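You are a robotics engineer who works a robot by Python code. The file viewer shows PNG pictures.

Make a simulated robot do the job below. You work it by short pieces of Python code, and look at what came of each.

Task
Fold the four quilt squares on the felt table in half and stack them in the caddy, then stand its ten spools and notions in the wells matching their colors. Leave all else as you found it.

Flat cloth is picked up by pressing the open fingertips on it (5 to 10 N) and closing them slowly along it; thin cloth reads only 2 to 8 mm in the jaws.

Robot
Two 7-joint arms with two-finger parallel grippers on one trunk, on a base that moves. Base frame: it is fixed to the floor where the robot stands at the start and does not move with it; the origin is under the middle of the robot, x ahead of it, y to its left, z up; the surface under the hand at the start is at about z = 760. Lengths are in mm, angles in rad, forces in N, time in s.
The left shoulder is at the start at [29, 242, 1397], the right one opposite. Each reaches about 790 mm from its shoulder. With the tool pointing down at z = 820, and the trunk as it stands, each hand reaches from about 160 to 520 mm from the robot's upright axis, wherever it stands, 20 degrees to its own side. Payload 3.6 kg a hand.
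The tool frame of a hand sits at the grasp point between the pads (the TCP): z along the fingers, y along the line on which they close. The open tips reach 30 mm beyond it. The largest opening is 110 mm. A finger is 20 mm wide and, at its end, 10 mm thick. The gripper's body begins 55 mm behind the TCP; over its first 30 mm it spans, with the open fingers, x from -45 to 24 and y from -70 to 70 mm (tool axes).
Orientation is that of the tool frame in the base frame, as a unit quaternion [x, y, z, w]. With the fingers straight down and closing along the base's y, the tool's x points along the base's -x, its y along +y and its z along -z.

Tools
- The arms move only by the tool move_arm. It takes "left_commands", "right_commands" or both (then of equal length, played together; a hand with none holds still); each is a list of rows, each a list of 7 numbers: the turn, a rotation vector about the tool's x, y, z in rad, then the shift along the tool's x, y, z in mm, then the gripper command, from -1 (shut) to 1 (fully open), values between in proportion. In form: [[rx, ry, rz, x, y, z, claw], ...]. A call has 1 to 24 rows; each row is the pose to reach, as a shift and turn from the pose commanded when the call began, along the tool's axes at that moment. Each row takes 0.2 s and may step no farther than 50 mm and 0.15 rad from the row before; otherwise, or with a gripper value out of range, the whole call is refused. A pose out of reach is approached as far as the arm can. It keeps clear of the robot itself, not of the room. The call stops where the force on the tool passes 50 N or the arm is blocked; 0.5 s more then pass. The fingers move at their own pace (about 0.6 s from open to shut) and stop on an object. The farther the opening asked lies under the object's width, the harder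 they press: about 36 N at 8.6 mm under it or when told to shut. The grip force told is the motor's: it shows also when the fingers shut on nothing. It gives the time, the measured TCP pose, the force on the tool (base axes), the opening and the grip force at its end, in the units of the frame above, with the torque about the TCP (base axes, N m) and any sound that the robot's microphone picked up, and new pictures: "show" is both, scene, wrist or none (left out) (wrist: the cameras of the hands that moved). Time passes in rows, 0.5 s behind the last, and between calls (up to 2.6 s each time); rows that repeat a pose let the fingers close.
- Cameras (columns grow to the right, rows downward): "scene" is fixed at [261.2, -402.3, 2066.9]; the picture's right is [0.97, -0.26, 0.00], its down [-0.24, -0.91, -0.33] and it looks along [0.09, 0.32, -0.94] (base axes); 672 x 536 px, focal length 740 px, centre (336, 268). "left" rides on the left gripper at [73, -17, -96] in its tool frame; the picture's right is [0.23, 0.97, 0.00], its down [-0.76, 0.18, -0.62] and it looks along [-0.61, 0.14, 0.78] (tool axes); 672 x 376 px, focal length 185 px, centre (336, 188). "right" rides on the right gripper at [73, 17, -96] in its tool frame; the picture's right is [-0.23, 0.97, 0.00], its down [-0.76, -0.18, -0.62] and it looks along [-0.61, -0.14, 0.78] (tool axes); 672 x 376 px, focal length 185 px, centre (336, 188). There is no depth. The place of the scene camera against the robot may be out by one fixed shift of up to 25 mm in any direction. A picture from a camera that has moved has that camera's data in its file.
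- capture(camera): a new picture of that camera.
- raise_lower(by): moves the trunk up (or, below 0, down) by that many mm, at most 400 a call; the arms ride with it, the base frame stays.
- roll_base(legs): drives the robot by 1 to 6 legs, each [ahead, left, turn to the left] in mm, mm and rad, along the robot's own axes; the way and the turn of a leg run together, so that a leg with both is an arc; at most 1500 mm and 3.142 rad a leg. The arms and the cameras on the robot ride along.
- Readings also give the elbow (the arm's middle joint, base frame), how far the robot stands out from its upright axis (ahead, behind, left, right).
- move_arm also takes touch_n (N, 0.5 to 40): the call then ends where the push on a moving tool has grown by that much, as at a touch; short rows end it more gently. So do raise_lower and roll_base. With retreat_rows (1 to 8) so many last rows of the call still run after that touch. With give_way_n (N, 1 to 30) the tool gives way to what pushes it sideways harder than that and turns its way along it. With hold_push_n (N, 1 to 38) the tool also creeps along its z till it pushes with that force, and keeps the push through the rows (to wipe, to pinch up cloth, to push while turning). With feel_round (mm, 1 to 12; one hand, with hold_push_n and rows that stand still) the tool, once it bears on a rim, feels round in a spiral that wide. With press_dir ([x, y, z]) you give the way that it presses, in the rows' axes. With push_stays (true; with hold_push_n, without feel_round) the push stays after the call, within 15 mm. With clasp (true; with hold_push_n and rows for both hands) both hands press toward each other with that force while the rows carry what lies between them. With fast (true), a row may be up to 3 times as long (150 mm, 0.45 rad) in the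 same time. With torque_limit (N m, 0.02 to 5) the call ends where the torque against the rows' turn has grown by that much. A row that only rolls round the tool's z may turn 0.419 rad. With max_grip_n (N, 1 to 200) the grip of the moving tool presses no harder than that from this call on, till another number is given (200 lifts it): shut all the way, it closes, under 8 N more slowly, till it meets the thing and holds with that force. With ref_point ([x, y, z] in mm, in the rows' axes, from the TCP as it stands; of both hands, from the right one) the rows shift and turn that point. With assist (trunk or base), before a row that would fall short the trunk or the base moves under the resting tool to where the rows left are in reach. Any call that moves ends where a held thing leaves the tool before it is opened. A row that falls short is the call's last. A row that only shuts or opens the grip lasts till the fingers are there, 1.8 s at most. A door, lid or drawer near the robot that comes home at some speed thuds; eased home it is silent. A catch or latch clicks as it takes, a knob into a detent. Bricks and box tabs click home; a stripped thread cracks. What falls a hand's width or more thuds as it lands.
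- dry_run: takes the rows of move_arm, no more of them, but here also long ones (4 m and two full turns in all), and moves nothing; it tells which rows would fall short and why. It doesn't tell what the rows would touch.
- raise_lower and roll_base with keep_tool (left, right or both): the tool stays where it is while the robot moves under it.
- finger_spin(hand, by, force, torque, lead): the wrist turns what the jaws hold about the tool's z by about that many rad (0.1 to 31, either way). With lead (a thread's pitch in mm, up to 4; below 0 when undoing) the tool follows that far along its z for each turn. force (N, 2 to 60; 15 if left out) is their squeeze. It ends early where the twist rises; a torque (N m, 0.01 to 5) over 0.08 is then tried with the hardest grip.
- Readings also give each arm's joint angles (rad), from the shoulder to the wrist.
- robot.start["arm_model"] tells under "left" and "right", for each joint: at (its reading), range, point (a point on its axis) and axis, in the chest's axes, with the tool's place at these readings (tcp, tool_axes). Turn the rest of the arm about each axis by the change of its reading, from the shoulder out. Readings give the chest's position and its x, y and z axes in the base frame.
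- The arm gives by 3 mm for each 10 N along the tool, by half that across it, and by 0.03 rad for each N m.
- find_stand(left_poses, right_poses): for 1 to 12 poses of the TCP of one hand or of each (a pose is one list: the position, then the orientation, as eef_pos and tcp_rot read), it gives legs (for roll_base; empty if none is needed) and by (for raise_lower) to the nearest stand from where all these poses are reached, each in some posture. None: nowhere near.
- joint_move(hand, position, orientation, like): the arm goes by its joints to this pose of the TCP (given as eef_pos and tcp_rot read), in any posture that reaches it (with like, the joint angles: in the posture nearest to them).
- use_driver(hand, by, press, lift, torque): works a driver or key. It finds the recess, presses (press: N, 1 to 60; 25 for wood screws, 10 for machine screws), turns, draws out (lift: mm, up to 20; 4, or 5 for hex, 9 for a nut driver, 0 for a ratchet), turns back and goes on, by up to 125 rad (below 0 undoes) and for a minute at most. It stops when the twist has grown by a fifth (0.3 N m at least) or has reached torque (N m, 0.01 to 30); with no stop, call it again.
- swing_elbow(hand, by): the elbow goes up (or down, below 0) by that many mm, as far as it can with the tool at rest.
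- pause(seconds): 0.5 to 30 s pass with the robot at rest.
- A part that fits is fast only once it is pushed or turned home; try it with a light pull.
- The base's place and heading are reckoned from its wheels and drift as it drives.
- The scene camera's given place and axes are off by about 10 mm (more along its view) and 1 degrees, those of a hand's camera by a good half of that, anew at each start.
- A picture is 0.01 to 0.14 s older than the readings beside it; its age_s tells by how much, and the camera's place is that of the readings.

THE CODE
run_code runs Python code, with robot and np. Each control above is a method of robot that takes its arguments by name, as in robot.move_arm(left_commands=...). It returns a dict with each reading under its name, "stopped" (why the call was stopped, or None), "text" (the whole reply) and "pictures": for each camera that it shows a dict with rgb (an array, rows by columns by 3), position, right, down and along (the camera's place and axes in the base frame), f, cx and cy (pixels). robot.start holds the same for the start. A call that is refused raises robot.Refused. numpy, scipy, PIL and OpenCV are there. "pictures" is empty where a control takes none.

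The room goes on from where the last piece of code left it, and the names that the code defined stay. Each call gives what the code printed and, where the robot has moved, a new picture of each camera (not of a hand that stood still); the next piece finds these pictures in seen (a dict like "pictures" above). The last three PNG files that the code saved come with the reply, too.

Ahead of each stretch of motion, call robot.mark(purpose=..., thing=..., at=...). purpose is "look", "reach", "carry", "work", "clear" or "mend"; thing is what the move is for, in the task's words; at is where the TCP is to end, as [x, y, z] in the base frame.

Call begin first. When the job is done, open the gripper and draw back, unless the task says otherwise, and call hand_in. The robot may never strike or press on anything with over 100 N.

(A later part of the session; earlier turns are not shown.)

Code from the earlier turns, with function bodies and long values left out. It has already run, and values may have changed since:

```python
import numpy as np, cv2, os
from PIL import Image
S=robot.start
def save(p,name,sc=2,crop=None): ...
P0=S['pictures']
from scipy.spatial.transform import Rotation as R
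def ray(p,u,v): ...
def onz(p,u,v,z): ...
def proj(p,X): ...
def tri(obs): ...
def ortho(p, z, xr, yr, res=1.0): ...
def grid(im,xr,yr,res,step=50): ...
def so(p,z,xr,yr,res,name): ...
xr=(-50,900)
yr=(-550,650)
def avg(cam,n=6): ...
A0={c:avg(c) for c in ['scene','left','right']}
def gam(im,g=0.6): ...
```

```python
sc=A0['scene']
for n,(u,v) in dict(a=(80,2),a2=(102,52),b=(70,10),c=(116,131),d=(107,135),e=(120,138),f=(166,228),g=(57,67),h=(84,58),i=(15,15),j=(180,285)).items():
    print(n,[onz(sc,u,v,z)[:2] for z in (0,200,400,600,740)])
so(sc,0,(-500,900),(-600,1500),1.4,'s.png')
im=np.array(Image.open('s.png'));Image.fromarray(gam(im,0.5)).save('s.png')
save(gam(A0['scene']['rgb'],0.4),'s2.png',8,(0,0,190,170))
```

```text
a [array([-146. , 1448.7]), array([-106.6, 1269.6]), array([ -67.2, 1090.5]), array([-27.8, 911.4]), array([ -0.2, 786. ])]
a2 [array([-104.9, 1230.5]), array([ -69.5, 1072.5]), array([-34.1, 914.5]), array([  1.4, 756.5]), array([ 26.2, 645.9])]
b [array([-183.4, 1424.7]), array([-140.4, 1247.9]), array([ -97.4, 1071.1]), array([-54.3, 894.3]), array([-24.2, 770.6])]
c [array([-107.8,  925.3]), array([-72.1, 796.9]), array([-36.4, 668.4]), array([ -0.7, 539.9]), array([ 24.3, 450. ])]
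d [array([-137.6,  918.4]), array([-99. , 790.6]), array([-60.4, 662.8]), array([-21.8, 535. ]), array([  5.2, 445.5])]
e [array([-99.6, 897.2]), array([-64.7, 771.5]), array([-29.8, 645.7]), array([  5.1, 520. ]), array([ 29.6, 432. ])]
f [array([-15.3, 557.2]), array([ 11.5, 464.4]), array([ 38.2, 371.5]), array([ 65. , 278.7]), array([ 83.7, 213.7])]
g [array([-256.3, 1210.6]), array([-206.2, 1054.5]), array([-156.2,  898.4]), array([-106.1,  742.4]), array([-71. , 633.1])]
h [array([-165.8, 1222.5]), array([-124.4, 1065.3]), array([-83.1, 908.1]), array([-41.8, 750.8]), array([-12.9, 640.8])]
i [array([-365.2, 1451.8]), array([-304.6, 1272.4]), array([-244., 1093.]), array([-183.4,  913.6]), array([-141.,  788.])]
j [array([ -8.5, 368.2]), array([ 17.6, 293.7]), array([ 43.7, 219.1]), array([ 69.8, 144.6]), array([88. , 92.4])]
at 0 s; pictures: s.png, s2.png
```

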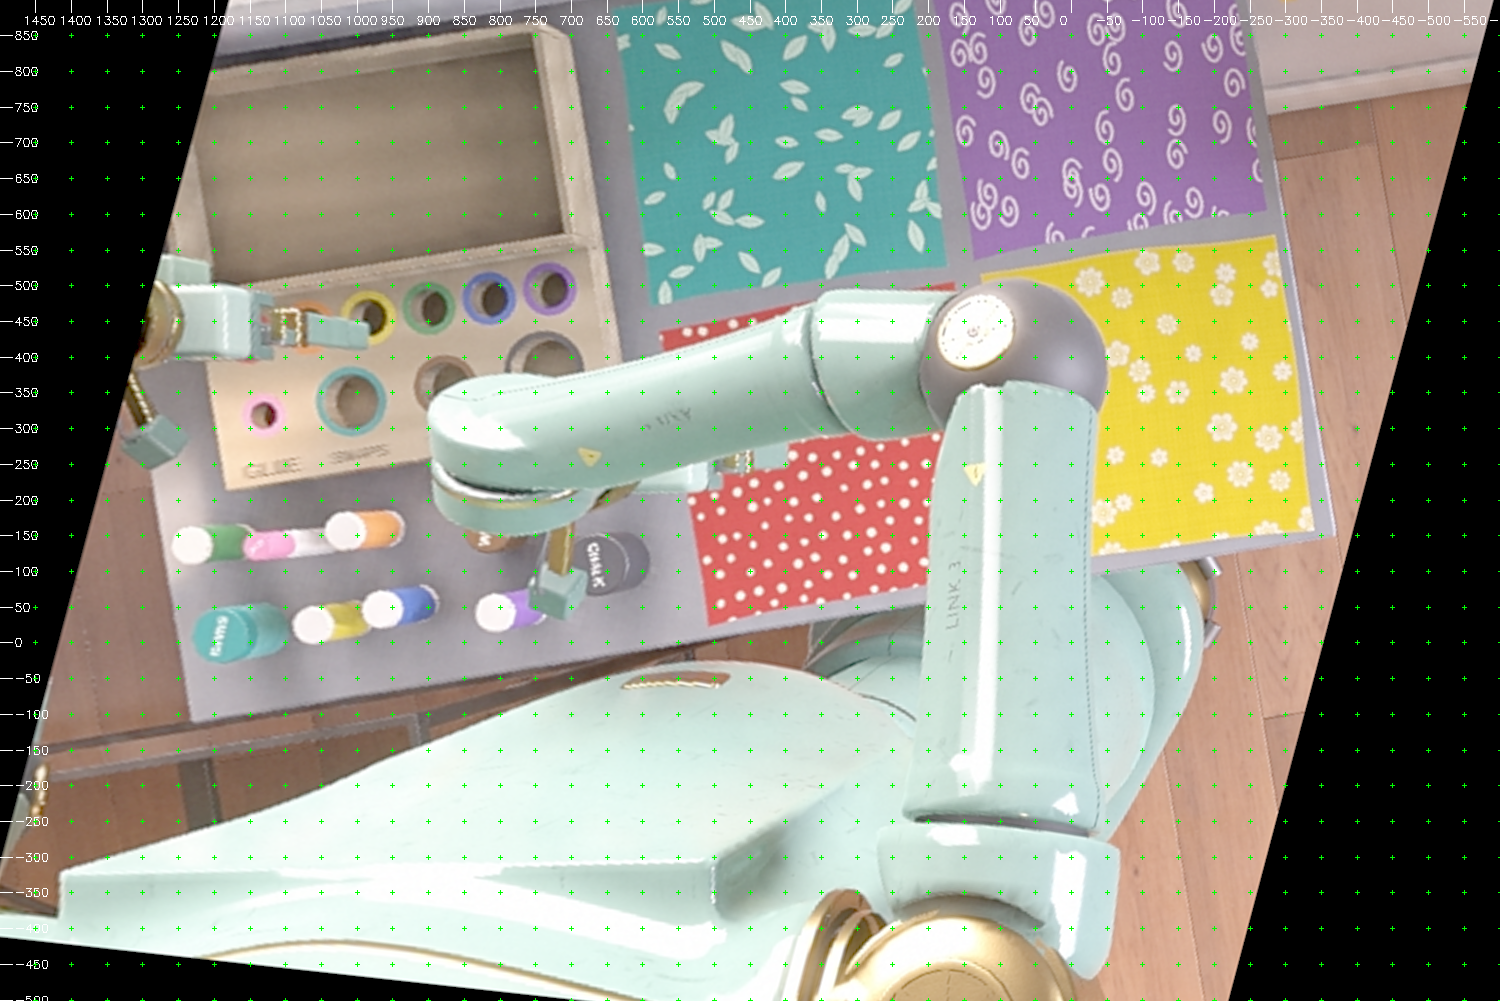

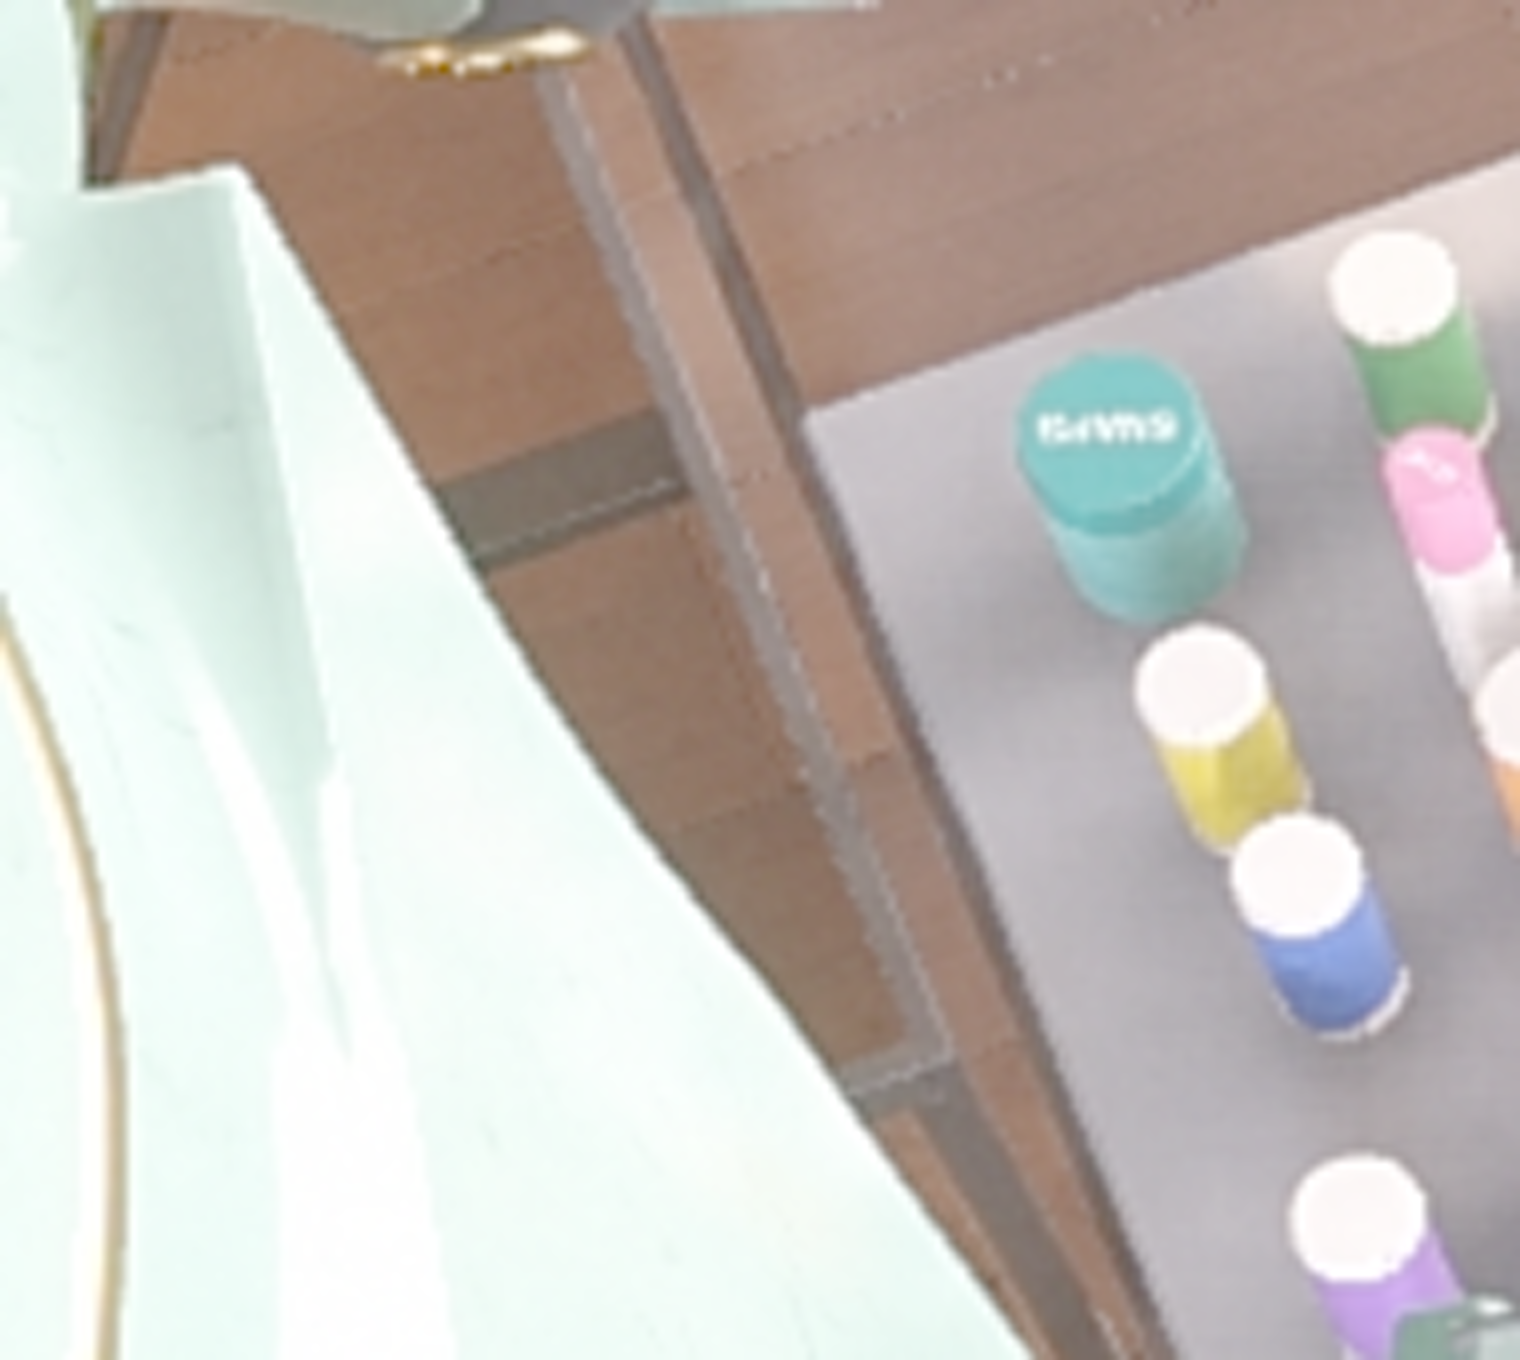

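```python
from scipy.optimize import least_squares
def camadj(p,d):
    # d: shift (3, mm) and turn (3, rad) in the camera's own axes
    M=np.stack([p['right'],p['down'],p['along']],1); U,_,Vt=np.linalg.svd(M); M=U@Vt
    q=dict(p); q['position']=np.array(p['position'])+M@d[:3]
    M2=M@R.from_rotvec(d[3:6]).as_matrix(); q['right'],q['down'],q['along']=M2.T; return q
def o2xy(r,c,xr,yr,res): return np.array([xr[1]-r*res,yr[1]-c*res])
def match(pa,pb,z,pts,guess=(0,0),half=25,srch=12,thr=0.8,res=1.0):
    out=[]
    for X in pts:
        xa=(X[0]-half,X[0]+half);ya=(X[1]-half,X[1]+half)
        g=guess(X) if callable(guess) else guess
        H=half+srch
        xb=(X[0]+g[0]-H,X[0]+g[0]+H);yb=(X[1]+g[1]-H,X[1]+g[1]+H)
        a=cv2.cvtColor(ortho(pa,z,xa,ya,res),cv2.COLOR_RGB2GRAY);b=cv2.cvtColor(ortho(pb,z,xb,yb,res),cv2.COLOR_RGB2GRAY)
        if a.min()==0 or a.std()<12: continue
        m=cv2.matchTemplate(cv2.GaussianBlur(b,(0,0),1),cv2.GaussianBlur(a,(0,0),1),cv2.TM_CCOEFF_NORMED)
        r,c=np.unravel_index(m.argmax(),m.shape)
        if m[r,c]<thr or r in(0,m.shape[0]-1) or c in (0,m.shape[1]-1): continue
        dr=0.5*(m[r-1,c]-m[r+1,c])/(m[r-1,c]-2*m[r,c]+m[r+1,c]);dc=0.5*(m[r,c-1]-m[r,c+1])/(m[r,c-1]-2*m[r,c]+m[r,c+1])
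        Y=np.array([X[0]+g[0]+srch-(r+dr)*res,X[1]+g[1]+srch-(c+dc)*res])
        out.append((proj(pa,[X[0],X[1],z]),proj(pb,[Y[0],Y[1],z]),m[r,c],np.array(X[:2],float),Y))
    return out
th=np.radians(8.5);U=np.array([np.cos(th),np.sin(th),0]);V=np.array([-np.sin(th),np.cos(th),0]);Z=np.array([0,0,1.])
def cpts(c,n=5,w=95): return [np.array(c)+U[:2]*a+V[:2]*b for a in np.linspace(-w,w,n) for b in np.linspace(-w,w,n)]
C0=dict(red=(283,25),yellow=(322,-240),teal=(555,55),purple=(595,-205))
allp=sum([cpts(c) for c in C0.values()],[])
gs=lambda X:(-12+ (X[0]-400)*0.03,38+X[1]*0.055)
mrs=match(A0['right'],sc,760,allp,gs,srch=16)
mls=match(A0['left'],sc,760,allp,lambda X:(-15+(X[0]-400)*0.03,42+X[1]*0.055),srch=16)
mrl=match(A0['right'],A0['left'],760,allp,(3,-3),srch=12)
for m in (mrs,mls,mrl):
    print(len(m)); 
    for x in m: print(x[3],x[4]-x[3],round(float(x[2]),2),end=' | ')
    print()
```

```text
41
[189.  11.] [-23.6  37. ] 0.9 | [243. -29.] [-20.3  35.3] 0.92 | [236.  18.] [-21.2  38. ] 0.93 | [229.  65.] [-22.4  40.9] 0.89 | [222.  111.9] [-23.5  43.6] 0.91 | [283.  25.] [-19.5  39.3] 0.81 | [ 242.1 -348. ] [-15.   16.6] 0.94 | [ 235.1 -301. ] [-15.7  19.8] 0.97 | [ 221.  -207.1] [-18.3  24.5] 0.87 | [ 289.1 -341. ] [-12.7  17.5] 0.95 | [ 282. -294.] [-13.4  19.9] 0.97 | [ 336. -334.] [-10.2  19.2] 0.96 | [ 329. -287.] [-11.5  21.2] 0.95 | [ 322. -240.] [-12.  24.] 0.97 | [ 376. -280.] [-9.6 23.1] 0.96 | [ 369. -233.] [-10.6  25.4] 0.95 | [ 430.  -319.9] [-6.  21.2] 0.95 | [475.1 -53. ] [-6.9 37.7] 0.97 | [468.1  -6. ] [-8.8 40.7] 0.99 | [461.  41.] [-9.5 41.2] 0.99 | [454.   87.9] [-11.1  45.3] 0.94 | [447.  134.9] [-11.9  48.4] 0.97 | [522.1 -46. ] [-4.8 38.1] 0.96 | [515.   1.] [-6.4 41.4] 0.98 | [508.  48.] [-6.6 43.7] 0.97 | [501.  95.] [-9.3 47.4] 0.97 | [494.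  141.9] [-9.3 48.9] 0.95 | [569. -39.] [-3.8 39.9] 0.97 | [562.   8.] [-4.2 42.3] 0.96 | [555.  55.] [-5.3 44.7] 0.95 | [548. 102.] [-6.4 48.3] 0.98 | [541. 149.] [-7.3 51. ] 0.95 | [602.  62.] [-2.8 46.2] 0.86 | [595. 109.] [-3.3 48.3] 0.96 | [587.9 156. ] [-5.1 51.6] 0.98 | [ 487.  -125.1] [-6.2 33.7] 0.89 | [ 541. -165.] [-2.9 32.2] 0.85 | [ 534.  -118.1] [-3.4 34.5] 0.84 | [ 595. -205.] [ 0.2 30.5] 0.84 | [ 588. -158.] [-0.8 33.1] 0.84 | [ 581. -111.] [-1.2 36.1] 0.84 | 
20
[468.1  -6. ] [-13.5  44.4] 0.98 | [461.  41.] [-15.   45.2] 0.98 | [454.   87.9] [-16.1  47.7] 0.98 | [447.  134.9] [-16.7  51.2] 0.97 | [522.1 -46. ] [-10.6  43.4] 0.97 | [515.   1.] [-12.1  46.2] 0.97 | [508.  48.] [-12.2  47.8] 0.96 | [501.  95.] [-14.6  50.9] 0.97 | [494.  141.9] [-15.   52.3] 0.95 | [569. -39.] [-10.9  46.7] 0.97 | [562.   8.] [-11.2  48.6] 0.98 | [555.  55.] [-12.6  49.6] 0.96 | [548. 102.] [-13.3  52.6] 0.96 | [616.  -31.9] [-9.2 48.7] 0.96 | [609.  15.] [-11.6  51.6] 0.88 | [602.  62.] [-12.2  49.8] 0.88 | [663.  -24.9] [-9.4 50.3] 0.93 | [ 627.9 -104. ] [-8.1 46.2] 0.86 | [ 681.9 -144. ] [-7.6 47.2] 0.82 | [674.9 -97. ] [-7.5 48.2] 0.85 | 
17
[377.  39.] [ 3.3 -1.3] 0.86 | [369.9  86. ] [ 3.3 -1.1] 0.98 | [362.9 133. ] [ 3.4 -0.8] 0.98 | [468.1  -6. ] [ 4.6 -3.7] 0.99 | [461.  41.] [ 4. -3.] 0.99 | [454.   87.9] [ 4.4 -2.6] 0.98 | [447.  134.9] [ 4.7 -2.6] 0.98 | [522.1 -46. ] [ 5.9 -5.8] 0.97 | [515.   1.] [ 5.6 -4.7] 0.99 | [508.  48.] [ 5.7 -4.2] 0.99 | [501.  95.] [ 5.3 -3.3] 0.99 | [494.  141.9] [ 5.4 -3. ] 0.97 | [569. -39.] [ 6.9 -6.7] 0.99 | [562.   8.] [ 7. -6.] 0.99 | [555.  55.] [ 6.7 -5.3] 0.97 | [548. 102.] [ 6.8 -4.4] 0.97 | [602.  62.] [ 8.1 -6.4] 0.83 |
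at 0 s; pictures: none, as the robot has not moved
```

```python
def bil(im,uv):
    uv=np.asarray(uv,np.float32)-0.5
    sh=uv.shape[:-1]; u=uv.reshape(1,-1,2)
    return cv2.remap(im.astype(np.float32),u[...,0].copy(),u[...,1].copy(),cv2.INTER_LINEAR).reshape(sh+(3,))
def fitcirc(P):
    def f(q): return np.hypot(P[:,0]-q[0],P[:,1]-q[1])-q[2]
    c=P.mean(0); q=least_squares(f,[c[0],c[1],np.hypot(*(P-c).T).mean()],loss='cauchy',f_scale=0.4).x
    return q,f(q)
def ringfit(p,z,c,r,w=5,it=2,n=90,chroma=True):
    c=np.array(c[:2],float)
    for k in range(it):
        a=np.linspace(0,2*np.pi,n,endpoint=False);rr=np.arange(r-w,r+w,0.2)
        P=np.stack([c[0]+np.outer(np.cos(a),rr),c[1]+np.outer(np.sin(a),rr),np.full((n,len(rr)),z)],-1)
        I=bil(p['rgb'],proj(p,P))
        from scipy.ndimage import gaussian_filter1d as gf
        G=np.linalg.norm(gf(I,4,axis=1,order=1),axis=-1)
        j=G.argmax(1); ok=(j>1)&(j<len(rr)-2)
        Q=P[np.arange(n),j,:2][ok]
        q,e=fitcirc(Q); c=q[:2]; r=q[2]; w=max(2.5,w*0.6)
    return q,float(np.mean(abs(e)<0.8)*ok.mean())
W0={'left':dict(purple=(440,226,25),blue=(431,282,24.5),green=(424,337,24.5),yellow=(416,393,24.5),orange=(408,448,24.5),red=(400,504,24.5),chalk=(364,233,36),wax=(351,324,29),snaps=(338,410,32),glue=(327,490,19)),
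'right':dict(blue=(431,312,23.5),green=(424,366,23.5),yellow=(416,419,23.5),orange=(408,473,23.5),red=(401,526,23.5),chalk=(367,264,35),wax=(354,352,28),snaps=(342,435,31),glue=(330,512,19)),
'scene':dict(purple=(408,313,23),blue=(401,367,23),green=(393,420,23),yellow=(384,474,23),snaps=(310,489,30),glue=(298,566,19))}
WO={}
for cam,d in W0.items():
    for n,(x,y,r) in d.items():
        q,g=ringfit(A0[cam],760,(x,y),r,w=3)
        print(cam,n,q,round(g,2))
        WO.setdefault(n,{})[cam]=proj(A0[cam],[q[0],q[1],760])
for n,d in WO.items():
    if 'left' in d and 'right' in d: print(n,tri([(A0[c],*d[c]) for c in ('left','right')]))
```

```text
left purple [439.6 226.7  24.6] 0.87
left blue [431.7 282.2  24.5] 0.9
left green [423.5 337.8  24.5] 1.0
left yellow [415.9 393.3  25.1] 1.0
left orange [408.  449.1  24.9] 1.0
left red [399.6 504.5  24.4] 1.0
left chalk [363.7 233.4  36.7] 1.0
left wax [350.6 324.1  29. ] 1.0
left snaps [338.1 410.4  32.1] 1.0
left glue [326.8 490.1  20. ] 1.0
right blue [431.4 313.1  23.6] 1.0
right green [423.8 366.4  23.8] 0.99
right yellow [416.2 419.9  24.1] 0.97
right orange [408.3 473.5  24.1] 0.98
right red [400.4 526.9  23.7] 1.0
right chalk [366.7 265.3  35.4] 1.0
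right wax [353.9 352.7  28.1] 1.0
right snaps [341.5 436.   31.2] 1.0
right glue [330.7 513.2  19.3] 0.98
scene purple [409.5 314.3  23.6] 1.0
scene blue [401.2 367.8  23.5] 1.0
scene green [392.5 421.3  23.6] 1.0
scene yellow [383.9 475.   24.1] 0.84
scene snaps [310.1 489.9  31. ] 1.0
scene glue [297.9 567.3  19.3] 0.91
blue (array([415.5, 292.4, 789.7]), [array([ 0.4, -1.5]), array([-0.1,  1. ])])
green (array([408.6, 341.6, 789.4]), [array([ 0.4, -1.3]), array([-0.2,  1. ])])
yellow (array([401.8, 391. , 789.2]), [array([ 0.5, -1.4]), array([-0.3,  1.1])])
orange (array([394.9, 440.9, 788.7]), [array([ 0.7, -1.4]), array([-0.5,  1.3])])
red (array([387.7, 490.8, 788. ]), [array([ 0.8, -1.3]), array([-0.7,  1.3])])
chalk (array([355.8, 248.6, 788.9]), [array([ 0.3, -1.5]), array([-0.2,  0.9])])
wax (array([344.3, 329.3, 788.4]), [array([ 0.5, -1.5]), array([-0.4,  1.1])])
snaps (array([333.1, 406.6, 787.8]), [array([ 0.8, -1.5]), array([-0.8,  1.2])])
glue (array([323.1, 478.6, 787. ]), [array([ 1. , -1.3]), array([-1.2,  1.3])])
at 0 s; pictures: none, as the robot has not moved
```

```python
def pose(S,h): return np.array(S[h+'_eef_pos'],float),R.from_quat(S[h+'_tcp_rot'])
def draw(p,pts,crop,sc_,name=None,lines=()):
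    im=p['rgb'][crop[1]:crop[3],crop[0]:crop[2]]
    im=cv2.resize(np.ascontiguousarray(im),None,fx=sc_,fy=sc_,interpolation=cv2.INTER_CUBIC)
    for X in pts:
        u=(proj(p,X)-crop[:2])*sc_; cv2.drawMarker(im,(int(u[0]),int(u[1])),(255,0,0),0,9,1)
    for L in lines:
        u=((proj(p,np.array(L))-crop[:2])*sc_).astype(np.int32); cv2.polylines(im,[u],False,(255,0,0),1)
    if name: Image.fromarray(im).save(name)
    return im
for h,nm in (('left','l.png'),('right','r.png')):
    t,r=pose(S,h)
    pts=[t+r.apply([x,s*y,30]) for s in(-1,1) for x in(-10,10) for y in(55.1,65.1)]
    print(h,[proj(A0[h],X) for X in pts])
    draw(A0[h],pts,(200,110,480,260),6,nm)
pts=[]
for h in('left','right'):
    t,r=pose(S,h); pts+=[t+r.apply([x,-65.1,30]) for x in(-10,10)]
print([proj(sc,X) for X in pts])
draw(sc,pts,(200,20,340,280),6,'s.png');
```

```text
left [array([264. , 157.9]), array([250.4, 155.3]), array([263.7, 133.4]), array([248.9, 130.2]), array([397.1, 184. ]), array([407.9, 186.1]), array([408. , 164.3]), array([419.6, 166.7])]
right [array([276.6, 185. ]), array([265.9, 187.1]), array([266. , 165.6]), array([254.5, 168. ]), array([408.9, 159.6]), array([422.3, 157. ]), array([409.2, 135.5]), array([423.9, 132.4])]
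[array([300.5,  99.5]), array([289.8, 102. ]), array([293.2, 271.4]), array([280.5, 274.5])]
at 0 s; pictures: l.png, r.png, s.png
```

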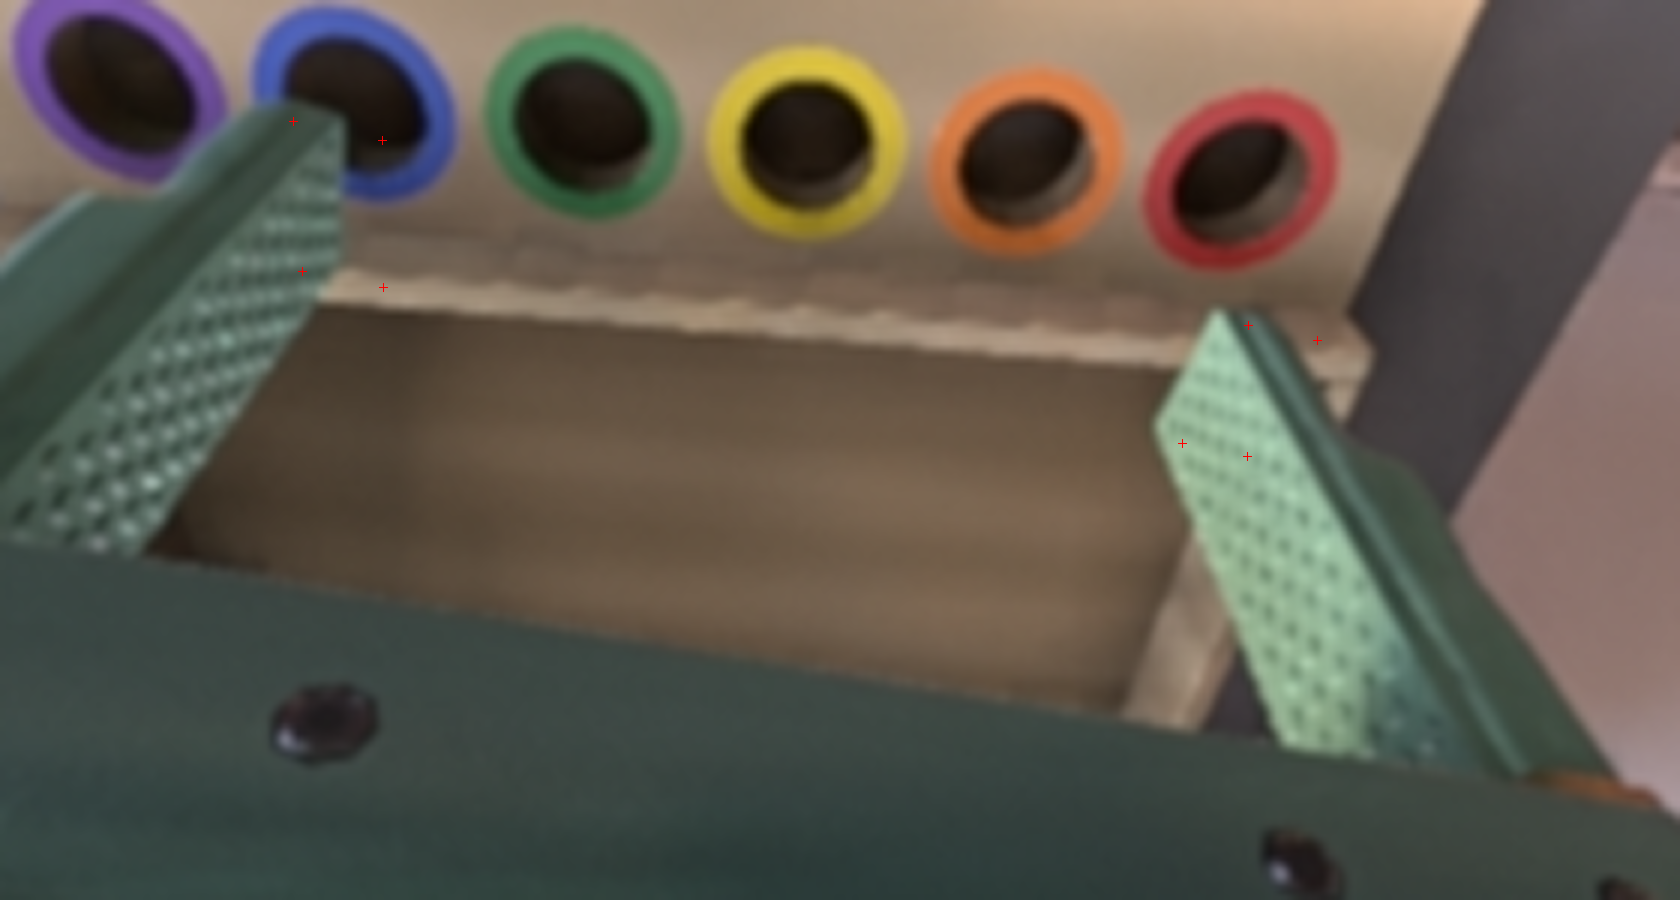

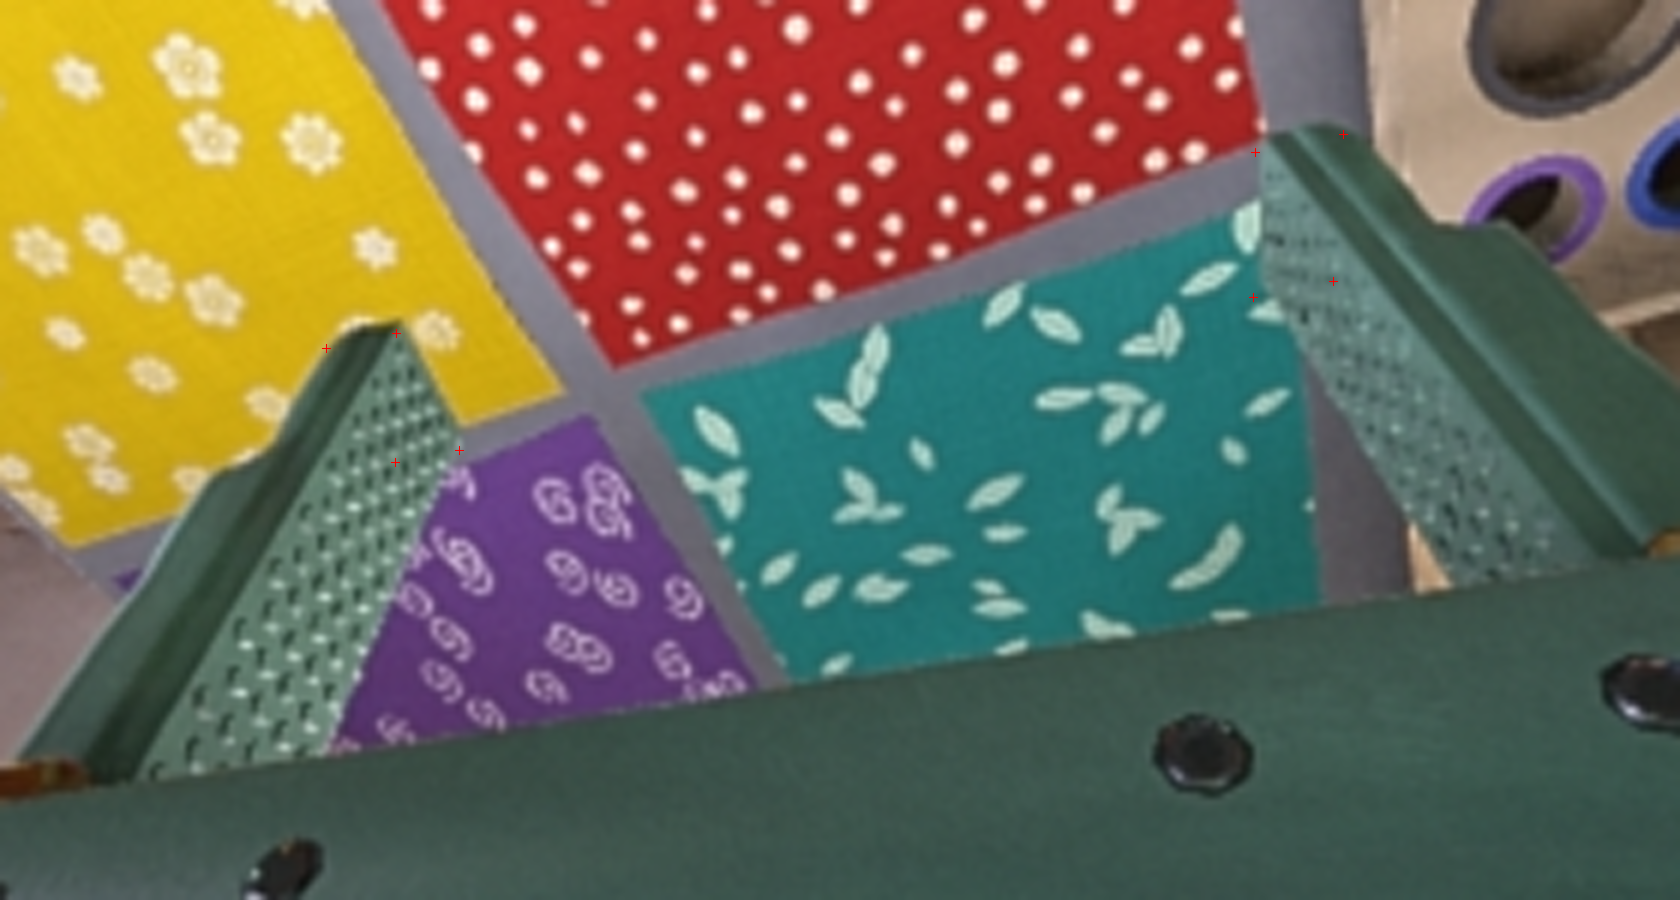

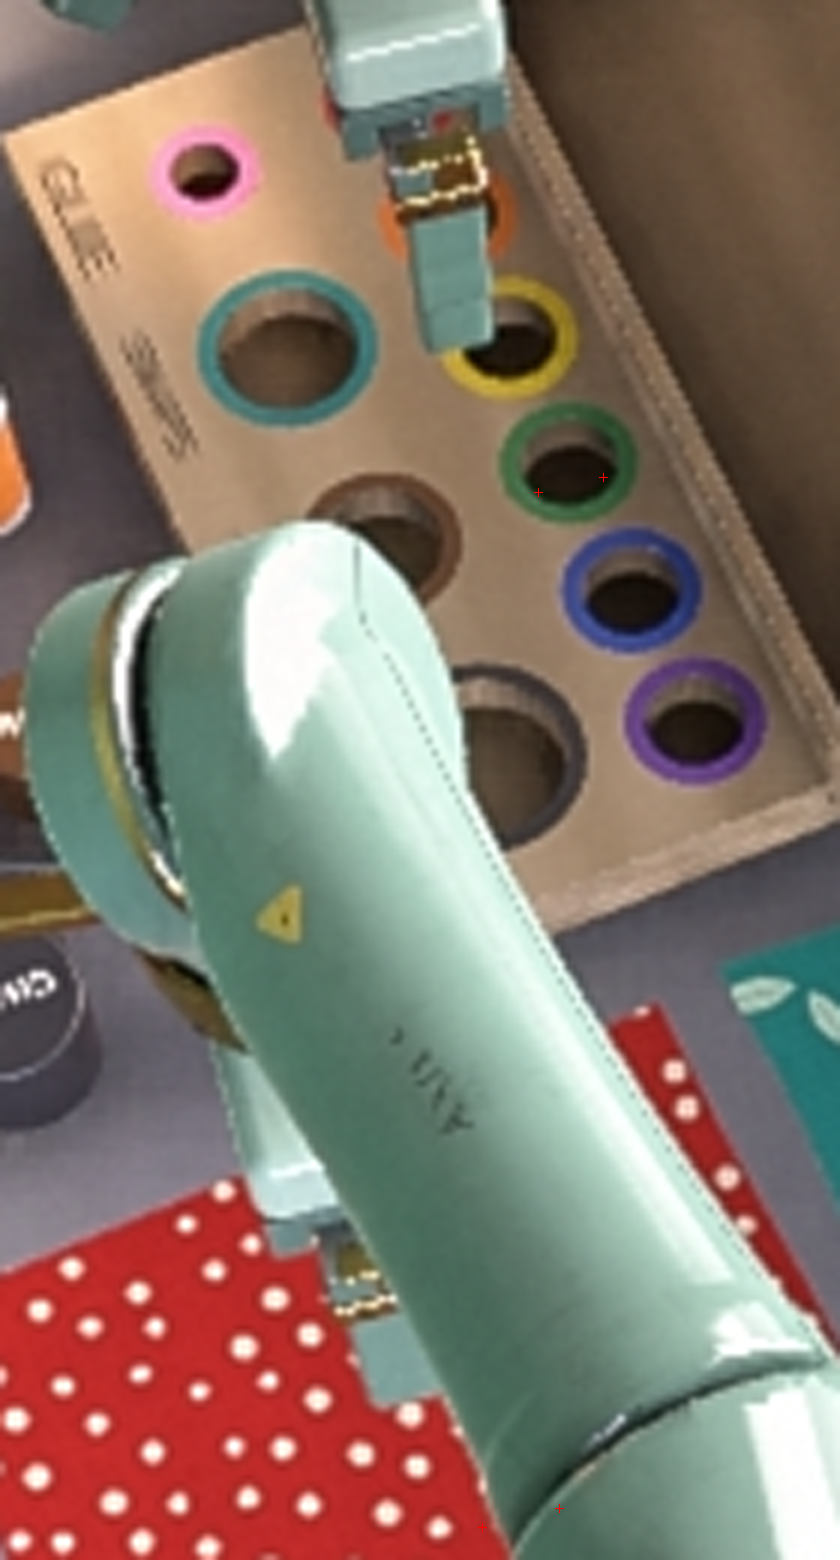

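```python
FO={'left':[((10,-55.1,30),(257.7,129.7)),((-10,-55.1,30),(257.7,153.7)),((10,55.1,30),(403,161.5)),((-10,55.1,30),(392.2,180.8))],
'right':[((10,-55.1,30),(266.7,163.3)),((-10,-55.1,30),(277.2,182.8)),((10,55.1,30),(410.5,132.5)),((-10,55.1,30),(410.2,156.7))]}
SO=[('left',(-10,-65.1,30),(282.2,77)),('left',(10,-65.1,30),(271.3,79)),('right',(10,-65.1,30),(262.3,254.7))]
WN=list(WO)
def worldadj(p,t,e):
    q=dict(p);Rr=R.from_rotvec(e[3:]); q['position']=t+e[:3]+Rr.apply(p['position']-t)
    for k in('right','down','along'): q[k]=Rr.apply(p[k])
    return q
def unpack(x):
    d=dict(scene=x[0:6],left=x[6:12],right=x[12:18]);e=dict(left=x[18:24],right=x[24:30])
    cams={'scene':camadj(sc,d['scene'])};raw={}
    for h in('left','right'):
        raw[h]=camadj(A0[h],d[h]);cams[h]=worldadj(raw[h],pose(S,h)[0],e[h])
    return d,e,cams,raw,x[30],x[31],x[32:].reshape(-1,2)
def res(x):
    d,e,cams,raw,zt,zw,W=unpack(x);r=[]
    r+=list(d['scene']/[18,18,22,.017,.017,.017])
    for h in('left','right'):
        r+=list(d[h]/[4,4,6,.009,.009,.009])+list(e[h]/[2.5,2.5,2.5,.004,.004,.004])
        t,rr=pose(S,h)
        for X,u in FO[h]: r+=list((proj(raw[h],t+rr.apply(X))-u)/0.6)
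    for h,X,u in SO:
        t,rr=pose(S,h); r+=list((proj(cams['scene'],t+e[h][:3]+rr.apply(X))-u)/1.0)
    for m,a,b in((mrs,'right','scene'),(mls,'left','scene'),(mrl,'right','left')):
        for ua,ub,q,_,_ in m:
            if q>0.88: r+=list((onz(cams[a],*ua,zt)-onz(cams[b],*ub,zt))[:2]/0.8)
    for i,n in enumerate(WN):
        for c,u in WO[n].items(): r+=list((proj(cams[c],[*W[i],zw])-u)/0.25)
    r.append((zt-761)/4)
    return np.array(r)
x0=np.r_[np.zeros(30),761,790,np.concatenate([onz(A0['left'],*WO[n]['left'],790)[:2] for n in WN])]
sol=least_squares(res,x0,x_scale='jac',loss='soft_l1')
d,e,cams,raw,zt,zw,W=unpack(sol.x)
np.set_printoptions(precision=3)
print(d,e,zt,zw,np.sqrt(np.mean(res(sol.x)**2)));np.set_printoptions(precision=1)
for n,w in zip(WN,W): print(n,w,w@U[:2],w@V[:2])
DM=d
so(cams['scene'],zt,(50,800),(-450,650),0.7,'s.png')
```

```text
{'scene': array([ 9.805,  7.169, 42.985, -0.019,  0.012,  0.013]), 'left': array([ 4.021,  4.295,  0.89 ,  0.013,  0.002, -0.002]), 'right': array([-0.145,  1.921,  0.467, -0.   , -0.003, -0.   ])} {'left': array([-0.153, -1.789, -1.438, -0.001,  0.002, -0.   ]), 'right': array([ 0.002,  1.941,  3.198, -0.001,  0.001,  0.001])} 759.8205955874984 789.088981668045 0.4669376060323787
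purple [424.5 245. ] 456.0183383705479 179.56059458206641
blue [417.3 294.5] 456.2056218047507 229.5564256820203
green [410.  343.8] 456.2936531218937 279.4617552981115
yellow [402.9 393.3] 456.58667914473597 329.4296655789959
orange [395.8 442.8] 456.860165032374 379.47268405479963
red [388.2 492.1] 456.66149707333426 429.2720767075609
chalk [357.1 250.3] 390.19807699759684 194.77725472929214
wax [345.3 331.3] 390.4477309759835 276.6530379005044
snaps [333.8 408.4] 390.54371241541673 354.54829555336534
glue [323.6 479.6] 390.9651060476279 426.4509922937607
at 0 s; pictures: s.png
```

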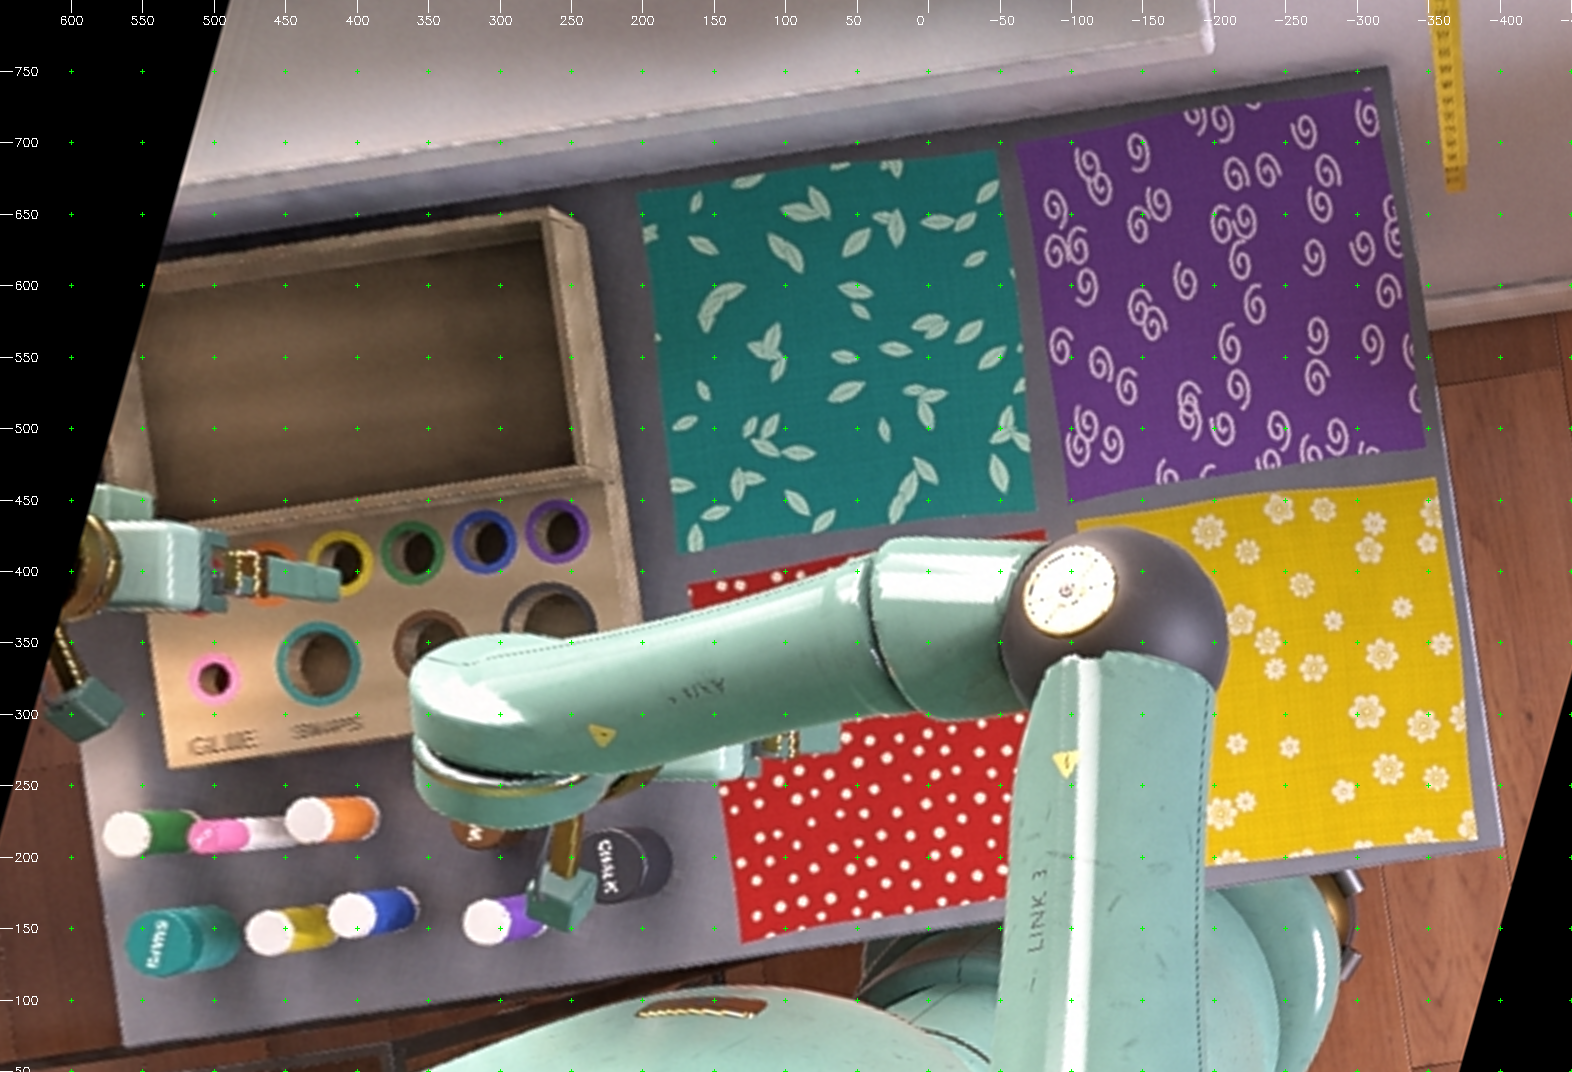

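```python
th=np.radians(8.35);U=np.array([np.cos(th),np.sin(th),0]);V=np.array([-np.sin(th),np.cos(th),0])
def T(u,v,z): return U*u+V*v+Z*z
def uv(X): X=np.asarray(X);return np.array([X[:2]@U[:2],X[:2]@V[:2]]+list(X[2:]))
SC=cams['scene']
save(gam(SC['rgb'],0.7),'s.png',7,(240,0,450,190))
save(gam(A0['right']['rgb'],0.7),'r.png',6,(410,40,672,240))
save(gam(A0['left']['rgb'],0.7),'l.png',5,(160,100,480,260))
```

```text
at 0 s; pictures: s.png, r.png, l.png
```

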